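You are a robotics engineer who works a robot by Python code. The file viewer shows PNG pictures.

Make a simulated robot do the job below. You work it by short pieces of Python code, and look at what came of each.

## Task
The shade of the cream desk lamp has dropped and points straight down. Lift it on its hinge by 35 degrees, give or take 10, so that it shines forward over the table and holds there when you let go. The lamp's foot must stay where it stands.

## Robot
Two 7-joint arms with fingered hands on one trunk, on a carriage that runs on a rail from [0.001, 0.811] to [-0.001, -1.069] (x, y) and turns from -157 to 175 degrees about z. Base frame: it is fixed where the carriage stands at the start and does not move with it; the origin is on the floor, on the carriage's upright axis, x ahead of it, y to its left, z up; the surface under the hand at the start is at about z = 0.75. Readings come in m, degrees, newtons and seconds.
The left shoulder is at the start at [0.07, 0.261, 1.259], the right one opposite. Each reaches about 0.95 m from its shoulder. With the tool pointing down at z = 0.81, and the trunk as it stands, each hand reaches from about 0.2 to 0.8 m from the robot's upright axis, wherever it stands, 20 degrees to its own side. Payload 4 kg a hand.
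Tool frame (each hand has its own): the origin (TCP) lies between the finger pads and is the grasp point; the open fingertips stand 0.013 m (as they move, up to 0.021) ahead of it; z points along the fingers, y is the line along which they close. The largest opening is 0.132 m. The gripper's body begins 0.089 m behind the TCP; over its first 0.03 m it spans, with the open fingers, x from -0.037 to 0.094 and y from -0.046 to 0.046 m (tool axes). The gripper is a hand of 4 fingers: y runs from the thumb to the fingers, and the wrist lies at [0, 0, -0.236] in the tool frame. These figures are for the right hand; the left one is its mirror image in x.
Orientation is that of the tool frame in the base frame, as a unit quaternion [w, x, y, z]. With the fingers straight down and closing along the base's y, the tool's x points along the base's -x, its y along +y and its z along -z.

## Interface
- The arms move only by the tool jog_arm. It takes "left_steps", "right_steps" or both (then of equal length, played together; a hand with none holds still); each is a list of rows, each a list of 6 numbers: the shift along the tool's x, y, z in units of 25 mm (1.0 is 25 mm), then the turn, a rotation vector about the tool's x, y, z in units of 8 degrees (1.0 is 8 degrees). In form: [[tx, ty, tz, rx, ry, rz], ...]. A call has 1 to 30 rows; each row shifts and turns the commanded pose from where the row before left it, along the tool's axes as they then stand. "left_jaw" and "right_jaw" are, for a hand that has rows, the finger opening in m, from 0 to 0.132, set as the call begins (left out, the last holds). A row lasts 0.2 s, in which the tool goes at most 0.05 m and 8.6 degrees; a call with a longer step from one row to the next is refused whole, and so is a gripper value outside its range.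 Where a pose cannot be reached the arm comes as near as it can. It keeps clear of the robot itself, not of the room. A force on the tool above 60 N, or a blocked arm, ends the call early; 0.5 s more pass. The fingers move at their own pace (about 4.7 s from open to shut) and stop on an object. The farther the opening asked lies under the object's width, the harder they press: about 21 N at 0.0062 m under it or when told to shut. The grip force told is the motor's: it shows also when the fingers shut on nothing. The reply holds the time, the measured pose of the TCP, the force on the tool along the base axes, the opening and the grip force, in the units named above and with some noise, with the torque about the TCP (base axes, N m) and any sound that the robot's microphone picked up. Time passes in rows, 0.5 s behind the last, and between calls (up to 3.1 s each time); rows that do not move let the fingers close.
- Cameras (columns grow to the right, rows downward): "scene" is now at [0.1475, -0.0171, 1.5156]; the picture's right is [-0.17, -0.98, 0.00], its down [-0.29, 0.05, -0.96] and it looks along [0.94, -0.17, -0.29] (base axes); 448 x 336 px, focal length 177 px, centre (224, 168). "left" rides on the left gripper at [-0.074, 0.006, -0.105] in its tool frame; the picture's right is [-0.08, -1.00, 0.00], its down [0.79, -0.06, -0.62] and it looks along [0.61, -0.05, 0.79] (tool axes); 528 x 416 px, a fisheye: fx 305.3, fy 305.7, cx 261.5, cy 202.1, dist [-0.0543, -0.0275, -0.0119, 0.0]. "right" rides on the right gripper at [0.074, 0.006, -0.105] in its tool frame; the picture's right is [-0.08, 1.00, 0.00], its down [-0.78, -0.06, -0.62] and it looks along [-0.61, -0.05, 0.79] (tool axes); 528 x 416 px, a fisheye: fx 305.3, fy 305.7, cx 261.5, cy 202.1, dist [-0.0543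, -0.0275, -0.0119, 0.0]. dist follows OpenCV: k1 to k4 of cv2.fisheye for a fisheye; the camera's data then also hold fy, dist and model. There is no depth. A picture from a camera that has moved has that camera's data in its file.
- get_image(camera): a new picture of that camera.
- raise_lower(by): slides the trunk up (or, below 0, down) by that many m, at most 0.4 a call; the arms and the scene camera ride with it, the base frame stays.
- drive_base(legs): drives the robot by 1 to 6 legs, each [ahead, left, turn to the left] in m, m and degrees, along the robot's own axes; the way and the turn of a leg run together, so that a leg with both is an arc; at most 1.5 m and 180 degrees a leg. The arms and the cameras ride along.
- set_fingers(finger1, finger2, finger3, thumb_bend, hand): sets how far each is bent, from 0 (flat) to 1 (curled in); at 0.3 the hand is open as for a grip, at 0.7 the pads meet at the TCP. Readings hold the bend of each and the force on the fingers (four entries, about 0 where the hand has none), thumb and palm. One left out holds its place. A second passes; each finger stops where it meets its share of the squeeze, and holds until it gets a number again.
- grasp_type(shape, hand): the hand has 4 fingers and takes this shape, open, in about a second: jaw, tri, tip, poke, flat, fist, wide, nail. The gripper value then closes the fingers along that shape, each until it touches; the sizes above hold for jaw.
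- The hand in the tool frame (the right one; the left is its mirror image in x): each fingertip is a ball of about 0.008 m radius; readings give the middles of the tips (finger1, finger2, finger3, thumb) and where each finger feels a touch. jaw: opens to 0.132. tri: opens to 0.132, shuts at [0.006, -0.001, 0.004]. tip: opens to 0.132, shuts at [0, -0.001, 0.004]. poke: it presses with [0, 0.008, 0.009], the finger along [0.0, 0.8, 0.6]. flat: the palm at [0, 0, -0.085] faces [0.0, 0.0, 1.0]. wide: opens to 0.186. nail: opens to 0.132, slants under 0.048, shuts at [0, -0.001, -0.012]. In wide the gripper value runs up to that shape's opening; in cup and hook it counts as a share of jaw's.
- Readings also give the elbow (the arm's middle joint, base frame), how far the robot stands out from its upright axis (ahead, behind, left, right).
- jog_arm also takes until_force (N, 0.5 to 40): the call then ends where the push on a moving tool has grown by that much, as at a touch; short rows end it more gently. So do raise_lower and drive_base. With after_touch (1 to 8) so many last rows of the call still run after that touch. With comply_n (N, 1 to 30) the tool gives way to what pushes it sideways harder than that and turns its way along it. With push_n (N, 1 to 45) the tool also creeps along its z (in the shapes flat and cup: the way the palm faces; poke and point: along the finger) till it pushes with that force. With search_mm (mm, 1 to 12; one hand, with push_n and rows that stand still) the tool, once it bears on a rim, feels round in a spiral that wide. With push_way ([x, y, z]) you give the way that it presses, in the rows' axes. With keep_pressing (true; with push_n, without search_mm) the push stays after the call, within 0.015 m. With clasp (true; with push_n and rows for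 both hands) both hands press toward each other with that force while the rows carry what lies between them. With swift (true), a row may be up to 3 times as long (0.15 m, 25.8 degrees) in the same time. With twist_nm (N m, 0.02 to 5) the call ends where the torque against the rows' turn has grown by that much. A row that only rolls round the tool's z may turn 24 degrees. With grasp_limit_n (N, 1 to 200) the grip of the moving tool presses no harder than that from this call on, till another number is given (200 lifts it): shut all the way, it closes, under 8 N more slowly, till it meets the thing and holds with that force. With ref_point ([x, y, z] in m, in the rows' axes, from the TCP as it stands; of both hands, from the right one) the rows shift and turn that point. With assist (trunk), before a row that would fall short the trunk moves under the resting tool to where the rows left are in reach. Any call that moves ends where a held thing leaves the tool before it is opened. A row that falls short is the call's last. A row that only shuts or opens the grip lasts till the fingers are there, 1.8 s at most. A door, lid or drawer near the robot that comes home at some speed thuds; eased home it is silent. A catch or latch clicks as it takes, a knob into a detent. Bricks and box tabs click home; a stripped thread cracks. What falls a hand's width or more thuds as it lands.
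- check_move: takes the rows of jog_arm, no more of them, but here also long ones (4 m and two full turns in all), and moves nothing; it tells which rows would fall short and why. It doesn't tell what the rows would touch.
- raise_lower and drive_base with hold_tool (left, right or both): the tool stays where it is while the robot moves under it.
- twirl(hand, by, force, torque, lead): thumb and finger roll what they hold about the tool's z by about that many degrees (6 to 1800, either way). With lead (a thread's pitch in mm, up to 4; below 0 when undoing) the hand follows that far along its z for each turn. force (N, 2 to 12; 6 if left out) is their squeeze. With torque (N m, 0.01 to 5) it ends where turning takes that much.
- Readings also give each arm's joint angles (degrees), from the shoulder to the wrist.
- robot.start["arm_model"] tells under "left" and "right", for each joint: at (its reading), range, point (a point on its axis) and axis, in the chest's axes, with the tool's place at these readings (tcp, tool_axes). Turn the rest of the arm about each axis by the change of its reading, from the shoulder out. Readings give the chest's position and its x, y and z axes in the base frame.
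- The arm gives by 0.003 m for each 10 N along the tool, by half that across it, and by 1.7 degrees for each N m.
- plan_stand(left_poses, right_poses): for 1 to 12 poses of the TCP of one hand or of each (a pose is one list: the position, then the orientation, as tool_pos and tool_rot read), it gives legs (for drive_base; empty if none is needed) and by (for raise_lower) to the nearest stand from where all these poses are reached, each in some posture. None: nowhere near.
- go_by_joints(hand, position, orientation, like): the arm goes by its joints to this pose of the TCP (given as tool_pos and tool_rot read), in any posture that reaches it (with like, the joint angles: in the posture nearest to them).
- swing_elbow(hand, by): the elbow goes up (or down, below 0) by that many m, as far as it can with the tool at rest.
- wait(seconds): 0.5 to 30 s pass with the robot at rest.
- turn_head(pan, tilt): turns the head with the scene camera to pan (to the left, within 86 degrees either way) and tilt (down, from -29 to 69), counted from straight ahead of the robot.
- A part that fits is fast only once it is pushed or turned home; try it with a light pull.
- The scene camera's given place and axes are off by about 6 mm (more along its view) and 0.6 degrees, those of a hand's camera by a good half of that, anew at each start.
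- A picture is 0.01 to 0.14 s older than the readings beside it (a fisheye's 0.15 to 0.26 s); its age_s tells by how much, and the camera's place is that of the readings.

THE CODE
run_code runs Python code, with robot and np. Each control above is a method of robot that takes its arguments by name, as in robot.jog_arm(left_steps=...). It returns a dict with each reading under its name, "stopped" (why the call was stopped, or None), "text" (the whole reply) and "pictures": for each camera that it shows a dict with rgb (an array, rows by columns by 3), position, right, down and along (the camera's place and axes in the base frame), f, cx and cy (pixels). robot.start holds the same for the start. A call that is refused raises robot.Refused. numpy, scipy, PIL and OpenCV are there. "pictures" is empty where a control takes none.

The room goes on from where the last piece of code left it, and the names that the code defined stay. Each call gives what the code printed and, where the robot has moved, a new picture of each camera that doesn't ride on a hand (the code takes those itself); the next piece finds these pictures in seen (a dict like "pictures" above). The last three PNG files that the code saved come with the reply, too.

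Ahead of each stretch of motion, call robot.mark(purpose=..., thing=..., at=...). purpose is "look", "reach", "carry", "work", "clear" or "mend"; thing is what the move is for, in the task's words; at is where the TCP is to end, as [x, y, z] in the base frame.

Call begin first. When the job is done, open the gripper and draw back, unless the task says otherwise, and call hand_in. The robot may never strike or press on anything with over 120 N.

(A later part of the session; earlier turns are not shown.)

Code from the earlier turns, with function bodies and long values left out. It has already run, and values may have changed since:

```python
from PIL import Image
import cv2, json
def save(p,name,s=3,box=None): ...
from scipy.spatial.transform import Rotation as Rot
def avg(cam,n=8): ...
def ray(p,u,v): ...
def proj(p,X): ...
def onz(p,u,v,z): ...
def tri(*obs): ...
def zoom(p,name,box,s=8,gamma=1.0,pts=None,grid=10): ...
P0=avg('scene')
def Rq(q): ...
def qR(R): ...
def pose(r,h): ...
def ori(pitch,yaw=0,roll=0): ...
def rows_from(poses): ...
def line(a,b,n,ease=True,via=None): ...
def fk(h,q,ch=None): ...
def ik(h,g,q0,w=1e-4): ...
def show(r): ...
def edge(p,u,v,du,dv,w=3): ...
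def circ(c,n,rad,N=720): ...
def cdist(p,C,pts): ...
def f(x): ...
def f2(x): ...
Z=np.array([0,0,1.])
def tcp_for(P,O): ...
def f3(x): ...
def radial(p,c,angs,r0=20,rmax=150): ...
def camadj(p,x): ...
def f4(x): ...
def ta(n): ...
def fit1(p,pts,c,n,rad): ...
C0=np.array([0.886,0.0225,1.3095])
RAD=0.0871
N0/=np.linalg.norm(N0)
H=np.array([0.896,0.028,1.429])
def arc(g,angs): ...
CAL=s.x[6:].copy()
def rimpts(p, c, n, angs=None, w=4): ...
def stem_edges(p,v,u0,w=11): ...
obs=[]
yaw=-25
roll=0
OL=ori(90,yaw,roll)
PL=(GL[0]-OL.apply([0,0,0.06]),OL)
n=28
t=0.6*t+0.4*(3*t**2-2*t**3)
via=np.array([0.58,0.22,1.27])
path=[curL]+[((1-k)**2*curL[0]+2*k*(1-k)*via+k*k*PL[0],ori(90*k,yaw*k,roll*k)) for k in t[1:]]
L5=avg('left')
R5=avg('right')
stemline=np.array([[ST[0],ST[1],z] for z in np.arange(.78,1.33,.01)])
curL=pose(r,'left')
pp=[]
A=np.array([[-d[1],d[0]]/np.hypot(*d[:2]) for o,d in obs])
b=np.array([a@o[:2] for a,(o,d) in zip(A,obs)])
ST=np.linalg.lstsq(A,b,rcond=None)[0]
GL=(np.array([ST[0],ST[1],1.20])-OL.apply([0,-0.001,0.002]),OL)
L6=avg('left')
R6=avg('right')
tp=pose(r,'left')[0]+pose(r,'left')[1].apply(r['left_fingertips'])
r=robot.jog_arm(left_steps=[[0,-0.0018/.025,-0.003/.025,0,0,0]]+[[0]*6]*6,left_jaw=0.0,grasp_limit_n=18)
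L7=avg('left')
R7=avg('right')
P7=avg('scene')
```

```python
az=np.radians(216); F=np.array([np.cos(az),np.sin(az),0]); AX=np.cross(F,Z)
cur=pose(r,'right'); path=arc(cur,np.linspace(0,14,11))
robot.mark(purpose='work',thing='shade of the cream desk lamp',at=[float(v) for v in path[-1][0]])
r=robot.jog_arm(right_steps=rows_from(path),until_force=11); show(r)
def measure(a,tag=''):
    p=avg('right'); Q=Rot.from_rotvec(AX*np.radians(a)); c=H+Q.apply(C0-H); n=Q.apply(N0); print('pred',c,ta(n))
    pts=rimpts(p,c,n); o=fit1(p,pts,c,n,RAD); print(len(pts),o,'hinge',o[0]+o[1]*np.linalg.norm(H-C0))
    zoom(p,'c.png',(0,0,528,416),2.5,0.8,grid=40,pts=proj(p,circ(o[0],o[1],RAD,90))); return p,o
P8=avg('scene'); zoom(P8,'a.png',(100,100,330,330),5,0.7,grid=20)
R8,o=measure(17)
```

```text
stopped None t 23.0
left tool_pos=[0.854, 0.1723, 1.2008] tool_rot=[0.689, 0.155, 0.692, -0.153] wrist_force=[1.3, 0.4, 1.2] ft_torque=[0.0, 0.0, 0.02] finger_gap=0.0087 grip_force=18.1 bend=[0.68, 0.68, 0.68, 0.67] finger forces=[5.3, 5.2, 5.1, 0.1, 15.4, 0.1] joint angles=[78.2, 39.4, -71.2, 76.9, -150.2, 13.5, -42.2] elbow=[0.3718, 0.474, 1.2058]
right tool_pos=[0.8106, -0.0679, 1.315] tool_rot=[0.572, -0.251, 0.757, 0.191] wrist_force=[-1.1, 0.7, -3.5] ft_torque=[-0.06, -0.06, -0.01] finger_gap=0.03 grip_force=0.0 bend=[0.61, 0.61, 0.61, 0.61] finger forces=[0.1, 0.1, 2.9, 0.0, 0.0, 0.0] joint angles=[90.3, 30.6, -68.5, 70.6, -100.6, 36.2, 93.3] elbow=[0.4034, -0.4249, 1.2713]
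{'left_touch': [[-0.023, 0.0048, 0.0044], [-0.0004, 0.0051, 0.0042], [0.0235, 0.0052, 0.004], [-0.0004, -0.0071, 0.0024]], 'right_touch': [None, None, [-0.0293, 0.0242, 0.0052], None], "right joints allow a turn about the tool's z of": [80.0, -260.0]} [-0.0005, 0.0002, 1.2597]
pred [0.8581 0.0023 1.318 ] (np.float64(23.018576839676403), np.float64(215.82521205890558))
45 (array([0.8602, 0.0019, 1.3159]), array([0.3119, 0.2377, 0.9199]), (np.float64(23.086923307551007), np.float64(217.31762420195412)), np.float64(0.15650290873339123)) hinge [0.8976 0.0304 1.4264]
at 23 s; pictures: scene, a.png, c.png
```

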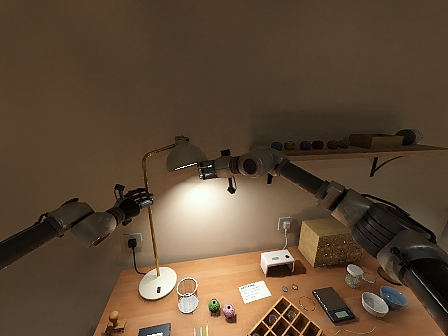

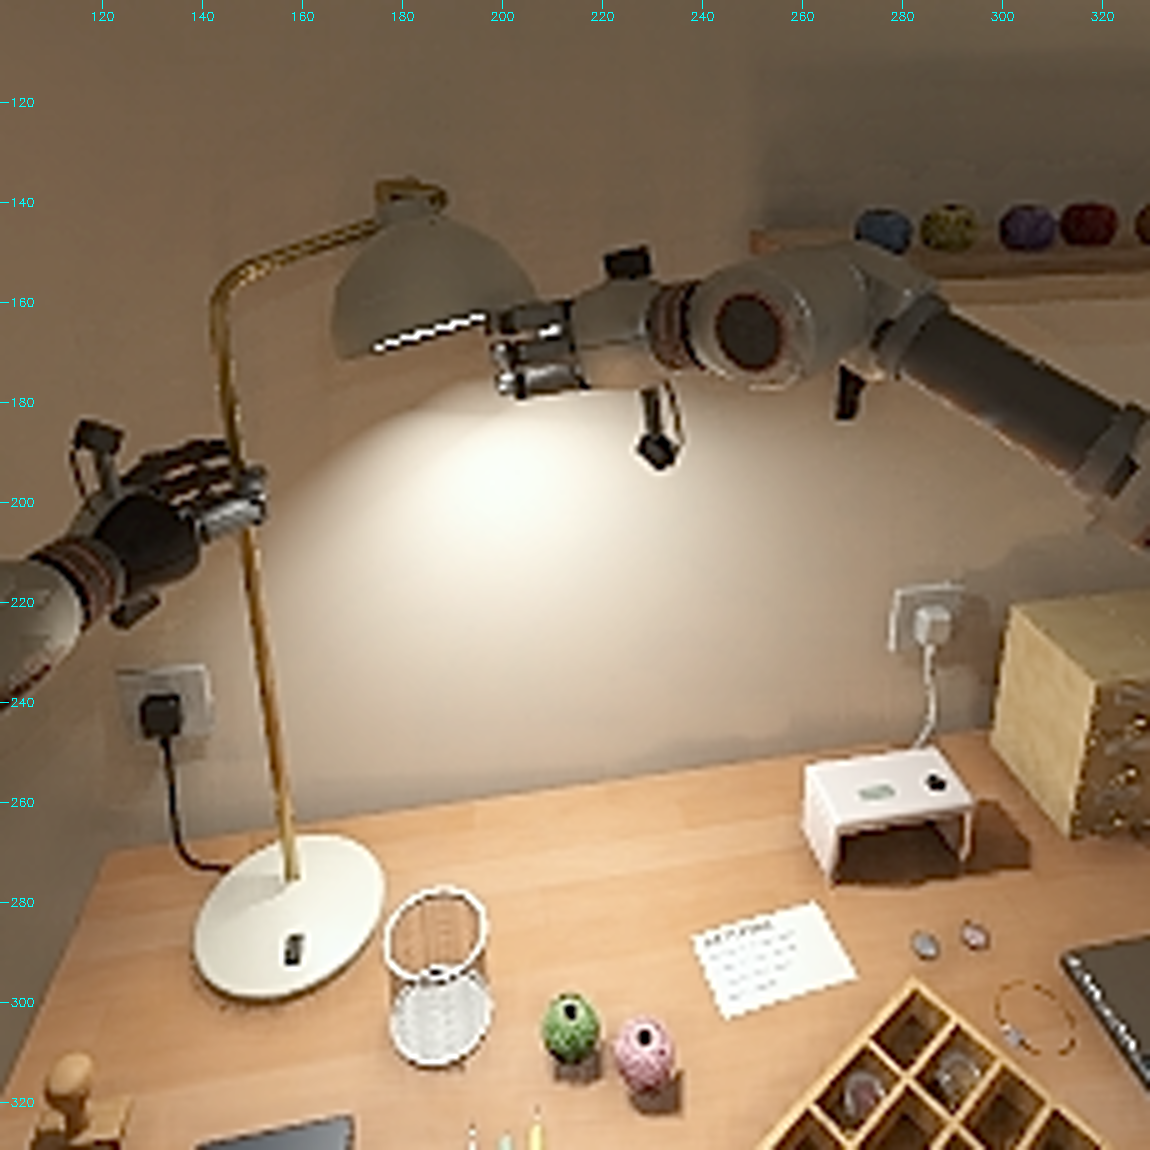

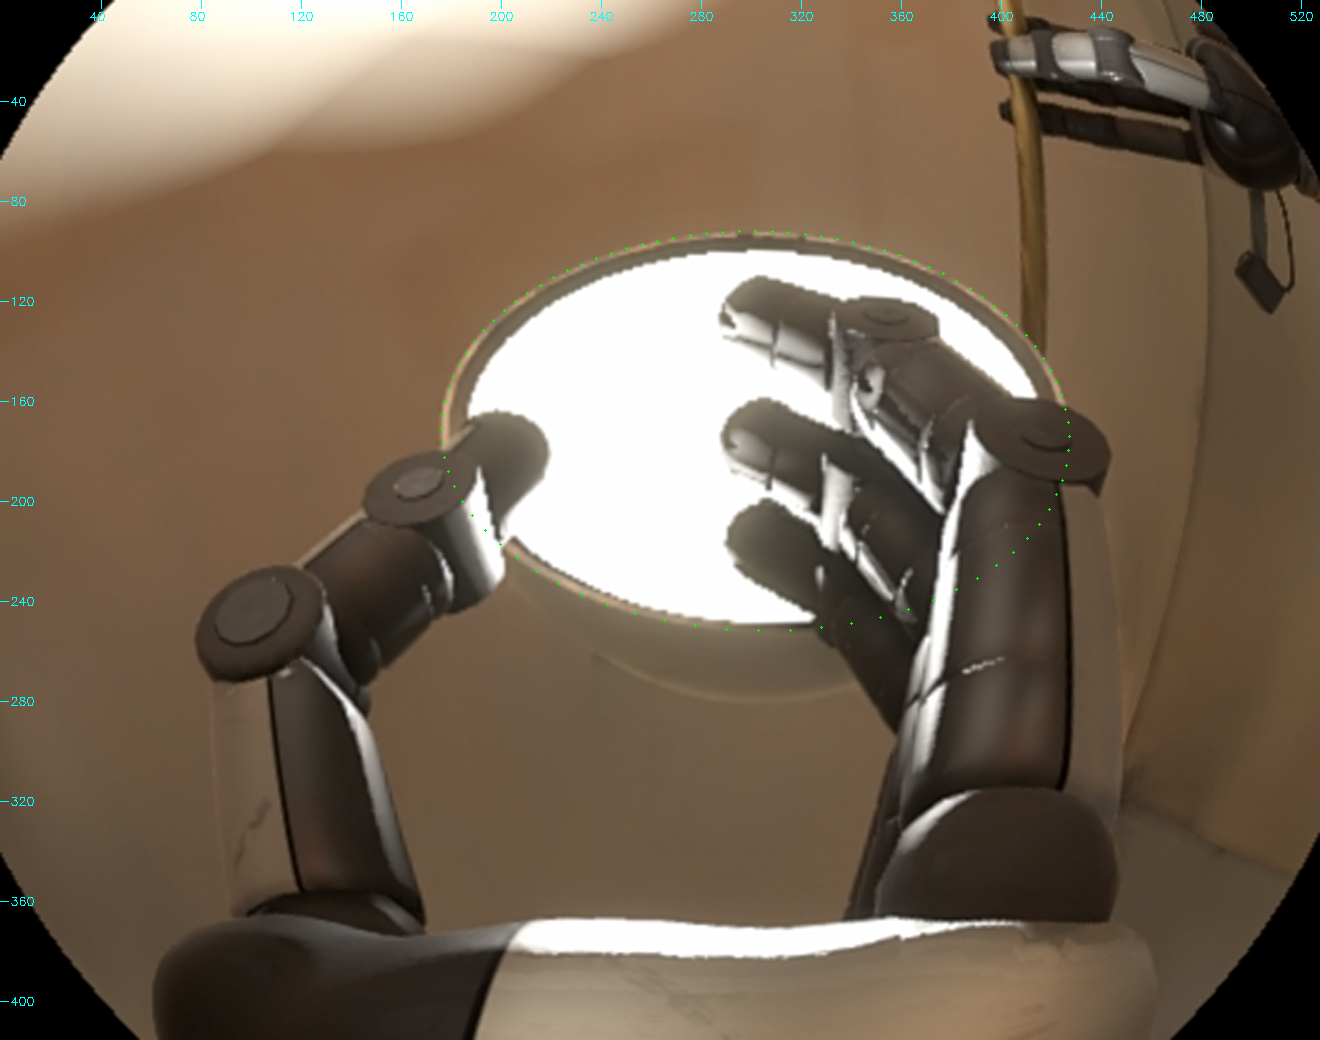

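```python
cur=pose(r,'right'); path=arc(cur,np.linspace(0,18,13))
print(robot.check_move(right_steps=rows_from(path))['text'].split('\n')[0])
robot.mark(purpose='work',thing='shade of the cream desk lamp',at=[float(v) for v in path[-1][0]])
r=robot.jog_arm(right_steps=rows_from(path),until_force=11); show(r)
P9=avg('scene'); zoom(P9,'a.png',(100,100,330,330),5,0.7,grid=20)
R9,o=measure(35)
```

```text
every row is in reach
stopped None t 25.8
left tool_pos=[0.854, 0.1722, 1.2008] tool_rot=[0.689, 0.154, 0.692, -0.152] wrist_force=[1.8, 1.3, 1.3] ft_torque=[0.0, 0.0, 0.01] finger_gap=0.0086 grip_force=18.2 bend=[0.68, 0.68, 0.68, 0.67] finger forces=[5.5, 5.5, 5.5, 0.0, 15.1, 0.1] joint angles=[78.1, 39.4, -71.1, 76.9, -150.3, 13.5, -42.2] elbow=[0.3762, 0.4744, 1.2058]
right tool_pos=[0.7879, -0.0855, 1.3599] tool_rot=[0.446, -0.279, 0.837, 0.154] wrist_force=[-0.4, -1.2, -3.1] ft_torque=[-0.07, -0.02, 0.03] finger_gap=0.0298 grip_force=0.1 bend=[0.61, 0.61, 0.61, 0.61] finger forces=[0.0, 0.0, 3.4, 0.0, 0.0, 0.0] joint angles=[101.5, 26.1, -69.6, 59.8, -91.2, 60.9, 87.8] elbow=[0.4109, -0.4005, 1.3409]
{'left_touch': [[-0.0229, 0.0049, 0.0042], [-0.0003, 0.0053, 0.0041], [0.0229, 0.0044, 0.0039], [-0.0001, -0.0074, 0.0032]], 'right_touch': [None, None, [-0.0291, 0.0232, 0.006], None], "right joints allow a turn about the tool's z of": [80.0, -260.0]} [-0.0005, 0.0004, 1.2597]
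pred [ 0.8322 -0.0166  1.3376] (np.float64(41.01852775371642), np.float64(215.89586032871426))
44 (array([ 0.8355, -0.018 ,  1.3348]), array([0.5224, 0.3966, 0.7548]), (np.float64(40.99048780526552), np.float64(217.206216814808)), np.float64(0.2577935084891616)) hinge [0.8982 0.0296 1.4255]
at 26 s; pictures: scene, a.png, c.png
```

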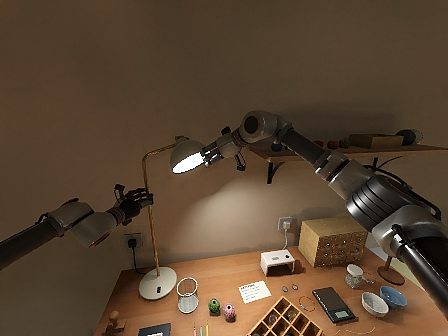

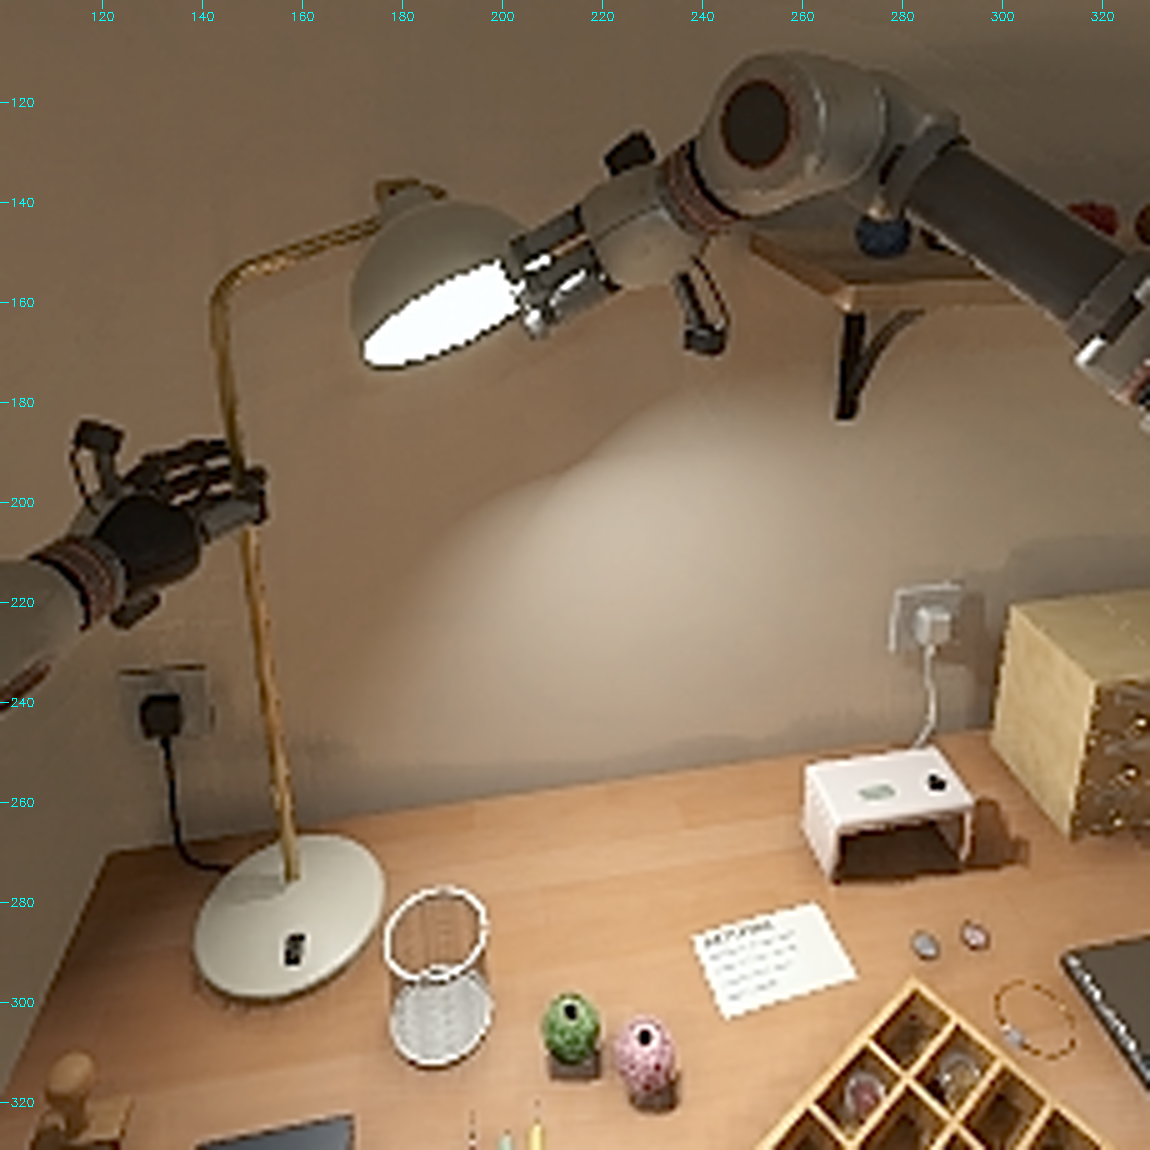

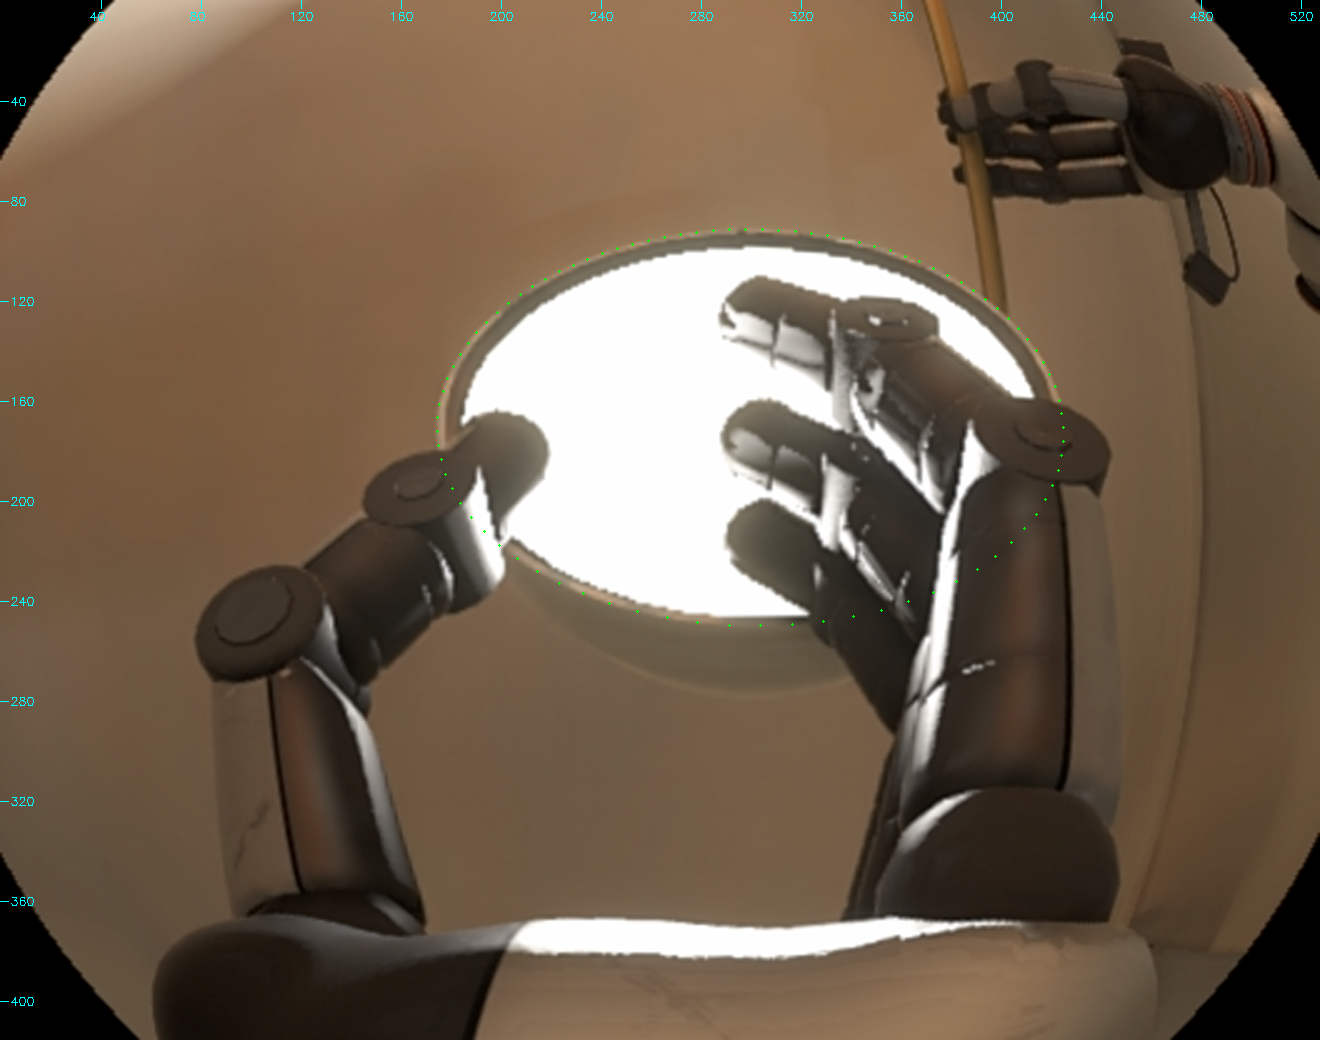

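```python
cur=pose(r,'right'); G=(cur[0]+0.14*F-0.03*Z,ori(65,37))
path=line(cur,G,14,via=cur[0]-0.05*o[1])
print(robot.check_move(right_steps=rows_from(path))['text'].split('\n')[0])
robot.mark(purpose='clear',thing='shade of the cream desk lamp',at=[float(v) for v in G[0]])
r=robot.jog_arm(right_steps=rows_from(path),right_jaw=0.132); show(r)
P10=avg('scene'); zoom(P10,'a.png',(100,100,330,330),5,0.7,grid=20)
R10,o=measure(35)
```

```text
every row is in reach
stopped None t 29.0
left tool_pos=[0.8539, 0.1722, 1.2008] tool_rot=[0.689, 0.155, 0.692, -0.153] wrist_force=[2.4, -0.4, 2.0] ft_torque=[0.0, 0.01, 0.05] finger_gap=0.0086 grip_force=18.1 bend=[0.68, 0.68, 0.68, 0.67] finger forces=[5.4, 5.5, 5.5, 0.0, 15.4, 0.0] joint angles=[78.2, 39.3, -71.2, 76.9, -150.1, 13.5, -42.2] elbow=[0.3711, 0.4722, 1.2045]
right tool_pos=[0.6743, -0.1673, 1.3298] tool_rot=[0.509, -0.263, 0.803, 0.167] wrist_force=[-0.1, -0.4, -0.1] ft_torque=[0.02, 0.0, 0.01] finger_gap=0.1319 grip_force=0.1 bend=[0.3, 0.3, 0.3, 0.24] finger forces=[0.0, 0.0, 0.0, 0.1, 0.0, 0.0] joint angles=[95.7, 51.9, -67.9, 96.6, -94.9, 52.2, 102.1] elbow=[0.3215, -0.5358, 1.296]
{'left_touch': [[-0.0237, 0.0049, 0.0046], [0.0, 0.005, 0.0042], [0.0225, 0.0055, 0.0036], [-0.0005, -0.0069, 0.0029]], "right joints allow a turn about the tool's z of": [70.0, -270.0]} [-0.0008, 0.0004, 1.2591]
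pred [ 0.8322 -0.0166  1.3376] (np.float64(41.01852775371642), np.float64(215.89586032871426))
87 (array([ 0.8381, -0.017 ,  1.334 ]), array([0.5251, 0.4174, 0.7417]), (np.float64(42.12678681244127), np.float64(218.4790198166291)), np.float64(0.44630785040350246)) hinge [0.9011 0.0331 1.4231]
at 29 s; pictures: scene, a.png, c.png
```

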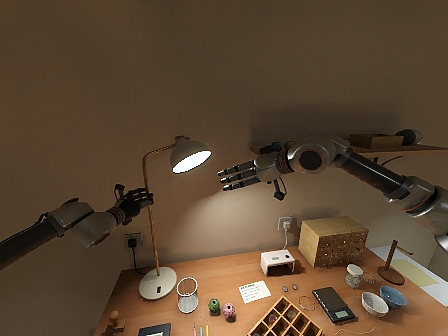

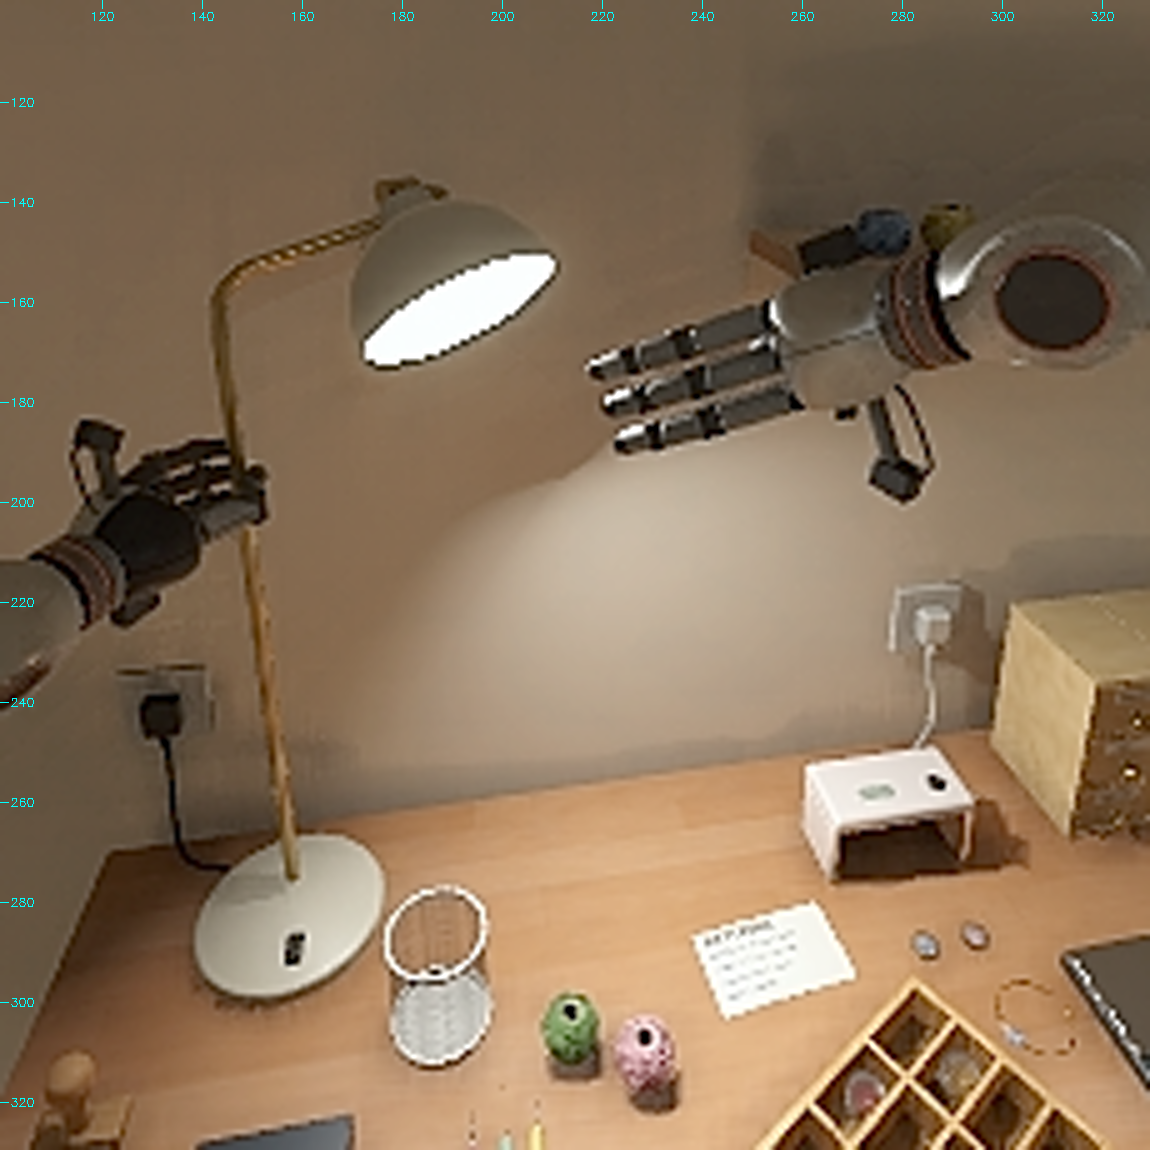

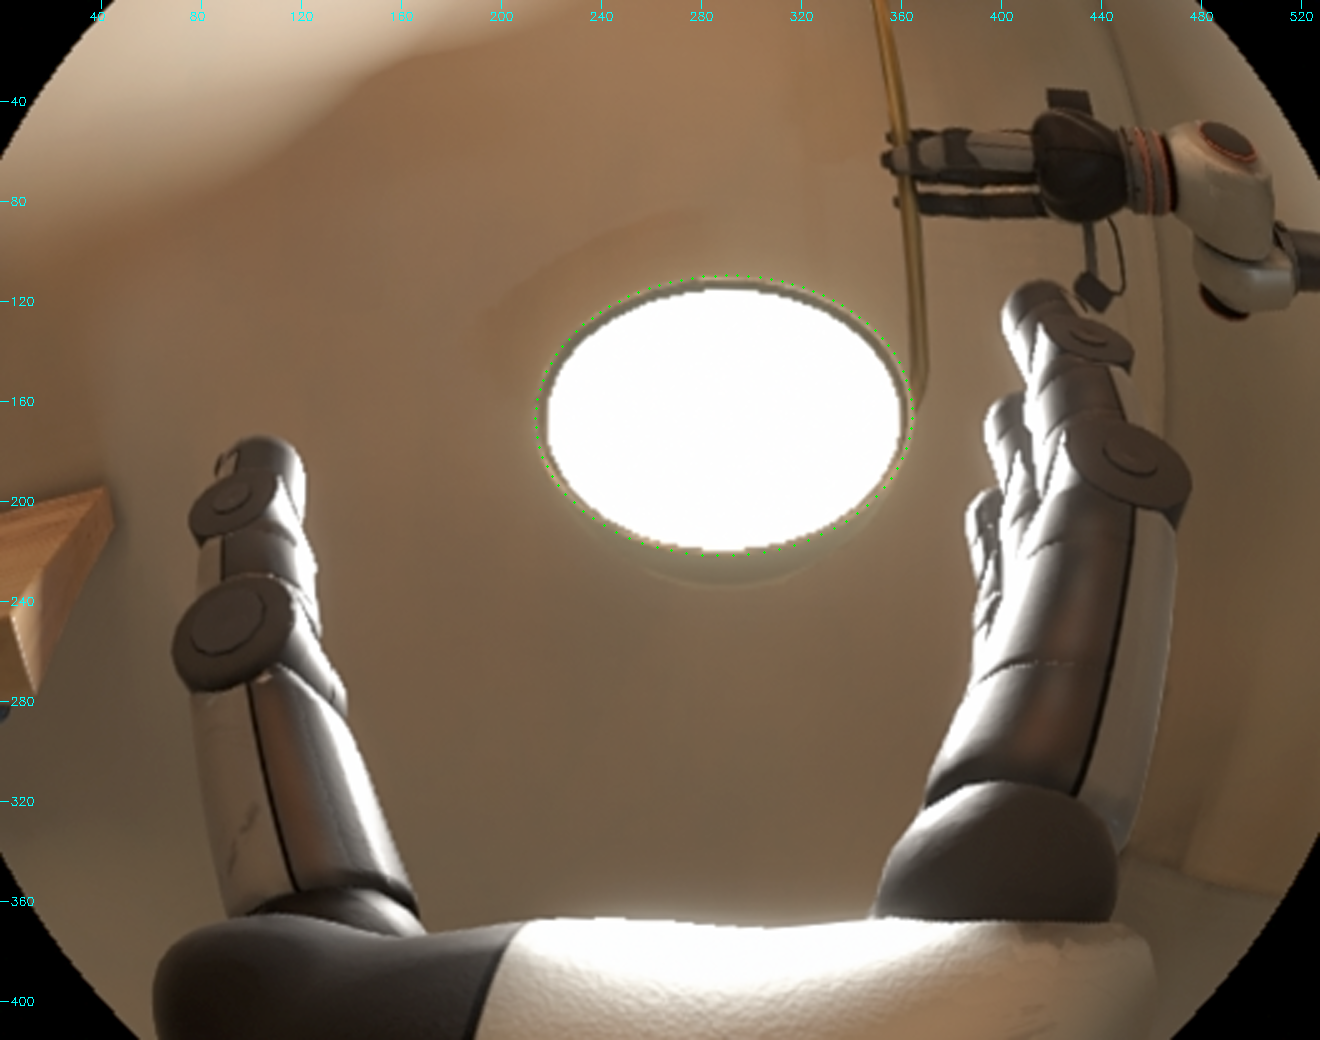

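```python
cur=pose(r,'left')
for yw in (-25,-32,-40):
    G=(cur[0]-cur[1].apply([0,0,0.15]),ori(90,yw)); rows=[[0]*6]*5+rows_from(line(cur,G,14))
    tx=robot.check_move(left_steps=rows)['text'].split('\n')[0]; print(yw,tx)
    if tx.startswith('every'): break
assert tx.startswith('every')
robot.mark(purpose='clear',thing='stem of the cream desk lamp',at=[float(v) for v in G[0]])
r=robot.jog_arm(left_steps=rows,left_jaw=0.132); show(r)
P11=avg('scene'); R11,o=measure(35)
a=np.hstack([P0['rgb'][120:320,115:235],P11['rgb'][120:320,115:235]]); Image.fromarray(cv2.resize((255*(a/255.)**.7).astype(np.uint8),None,fx=5,fy=5,interpolation=cv2.INTER_CUBIC)).save('a.png')
```

```text
-25 every row is in reach
stopped None t 35.2
left tool_pos=[0.7175, 0.2338, 1.2026] tool_rot=[0.692, 0.151, 0.689, -0.153] wrist_force=[-0.4, -0.6, 0.7] ft_torque=[-0.01, 0.02, 0.0] finger_gap=0.1313 grip_force=0.1 bend=[0.3, 0.3, 0.3, 0.3] finger forces=[0.0, 0.0, 0.0, 0.0, 0.0, 0.1] joint angles=[56.1, 57.8, -47.5, 107.6, -148.7, 23.2, -46.9] elbow=[0.263, 0.5642, 1.1529]
right tool_pos=[0.675, -0.1666, 1.3298] tool_rot=[0.511, -0.265, 0.801, 0.166] wrist_force=[-0.5, 0.1, 0.0] ft_torque=[-0.02, 0.0, 0.04] finger_gap=0.1319 grip_force=0.0 bend=[0.3, 0.3, 0.3, 0.24] finger forces=[0.0, 0.1, 0.1, 0.0, 0.0, 0.0] joint angles=[95.5, 52.0, -67.9, 96.7, -95.3, 51.9, 102.0] elbow=[0.3208, -0.5396, 1.2961]
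{"left joints allow a turn about the tool's z of": [150.0, -290.0]} [-0.0011, 0.0006, 1.2595]
pred [ 0.8322 -0.0166  1.3376] (np.float64(41.01852775371642), np.float64(215.89586032871426))
89 (array([ 0.8416, -0.0131,  1.3372]), array([0.4893, 0.4354, 0.7557]), (np.float64(40.915554247799825), np.float64(221.66331641773624)), np.float64(0.780368997672495)) hinge [0.9003 0.0392 1.428 ]
at 35 s; pictures: scene, c.png, a.png
```

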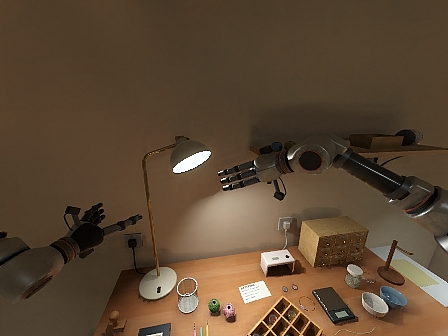

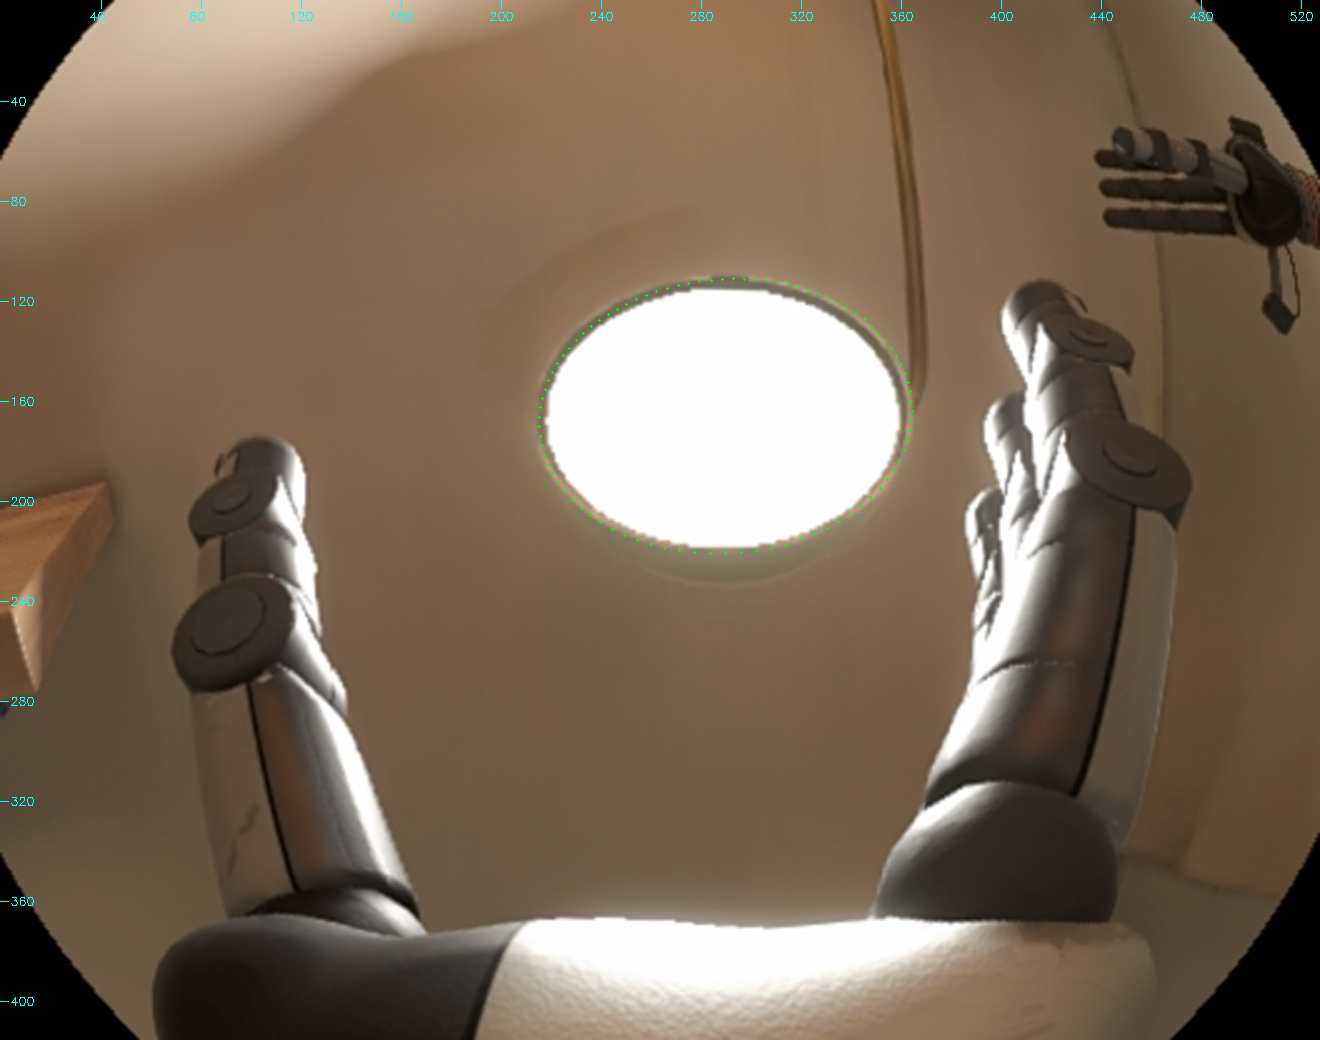

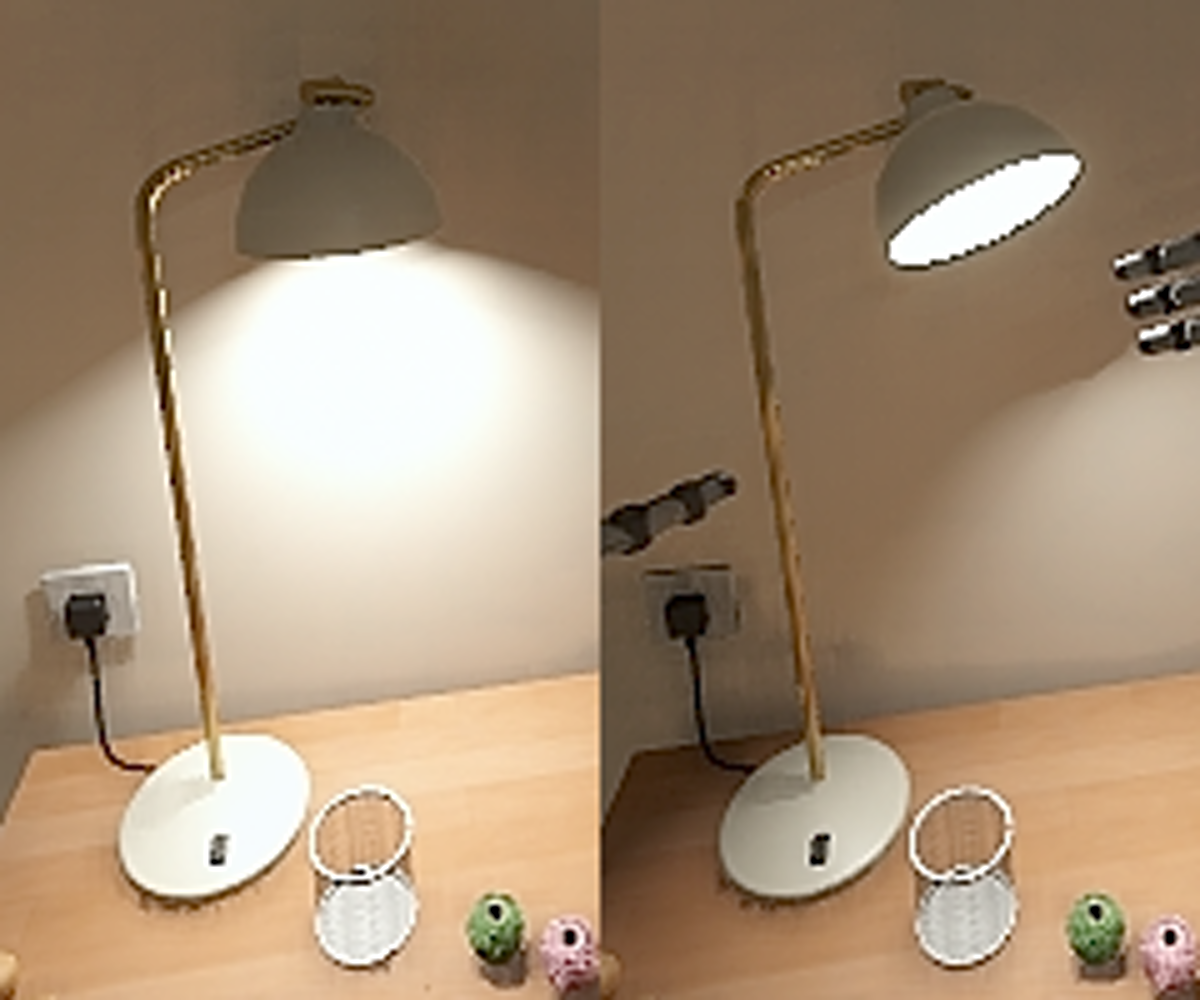

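Request:
hand_in()

```text
Handed in.
```

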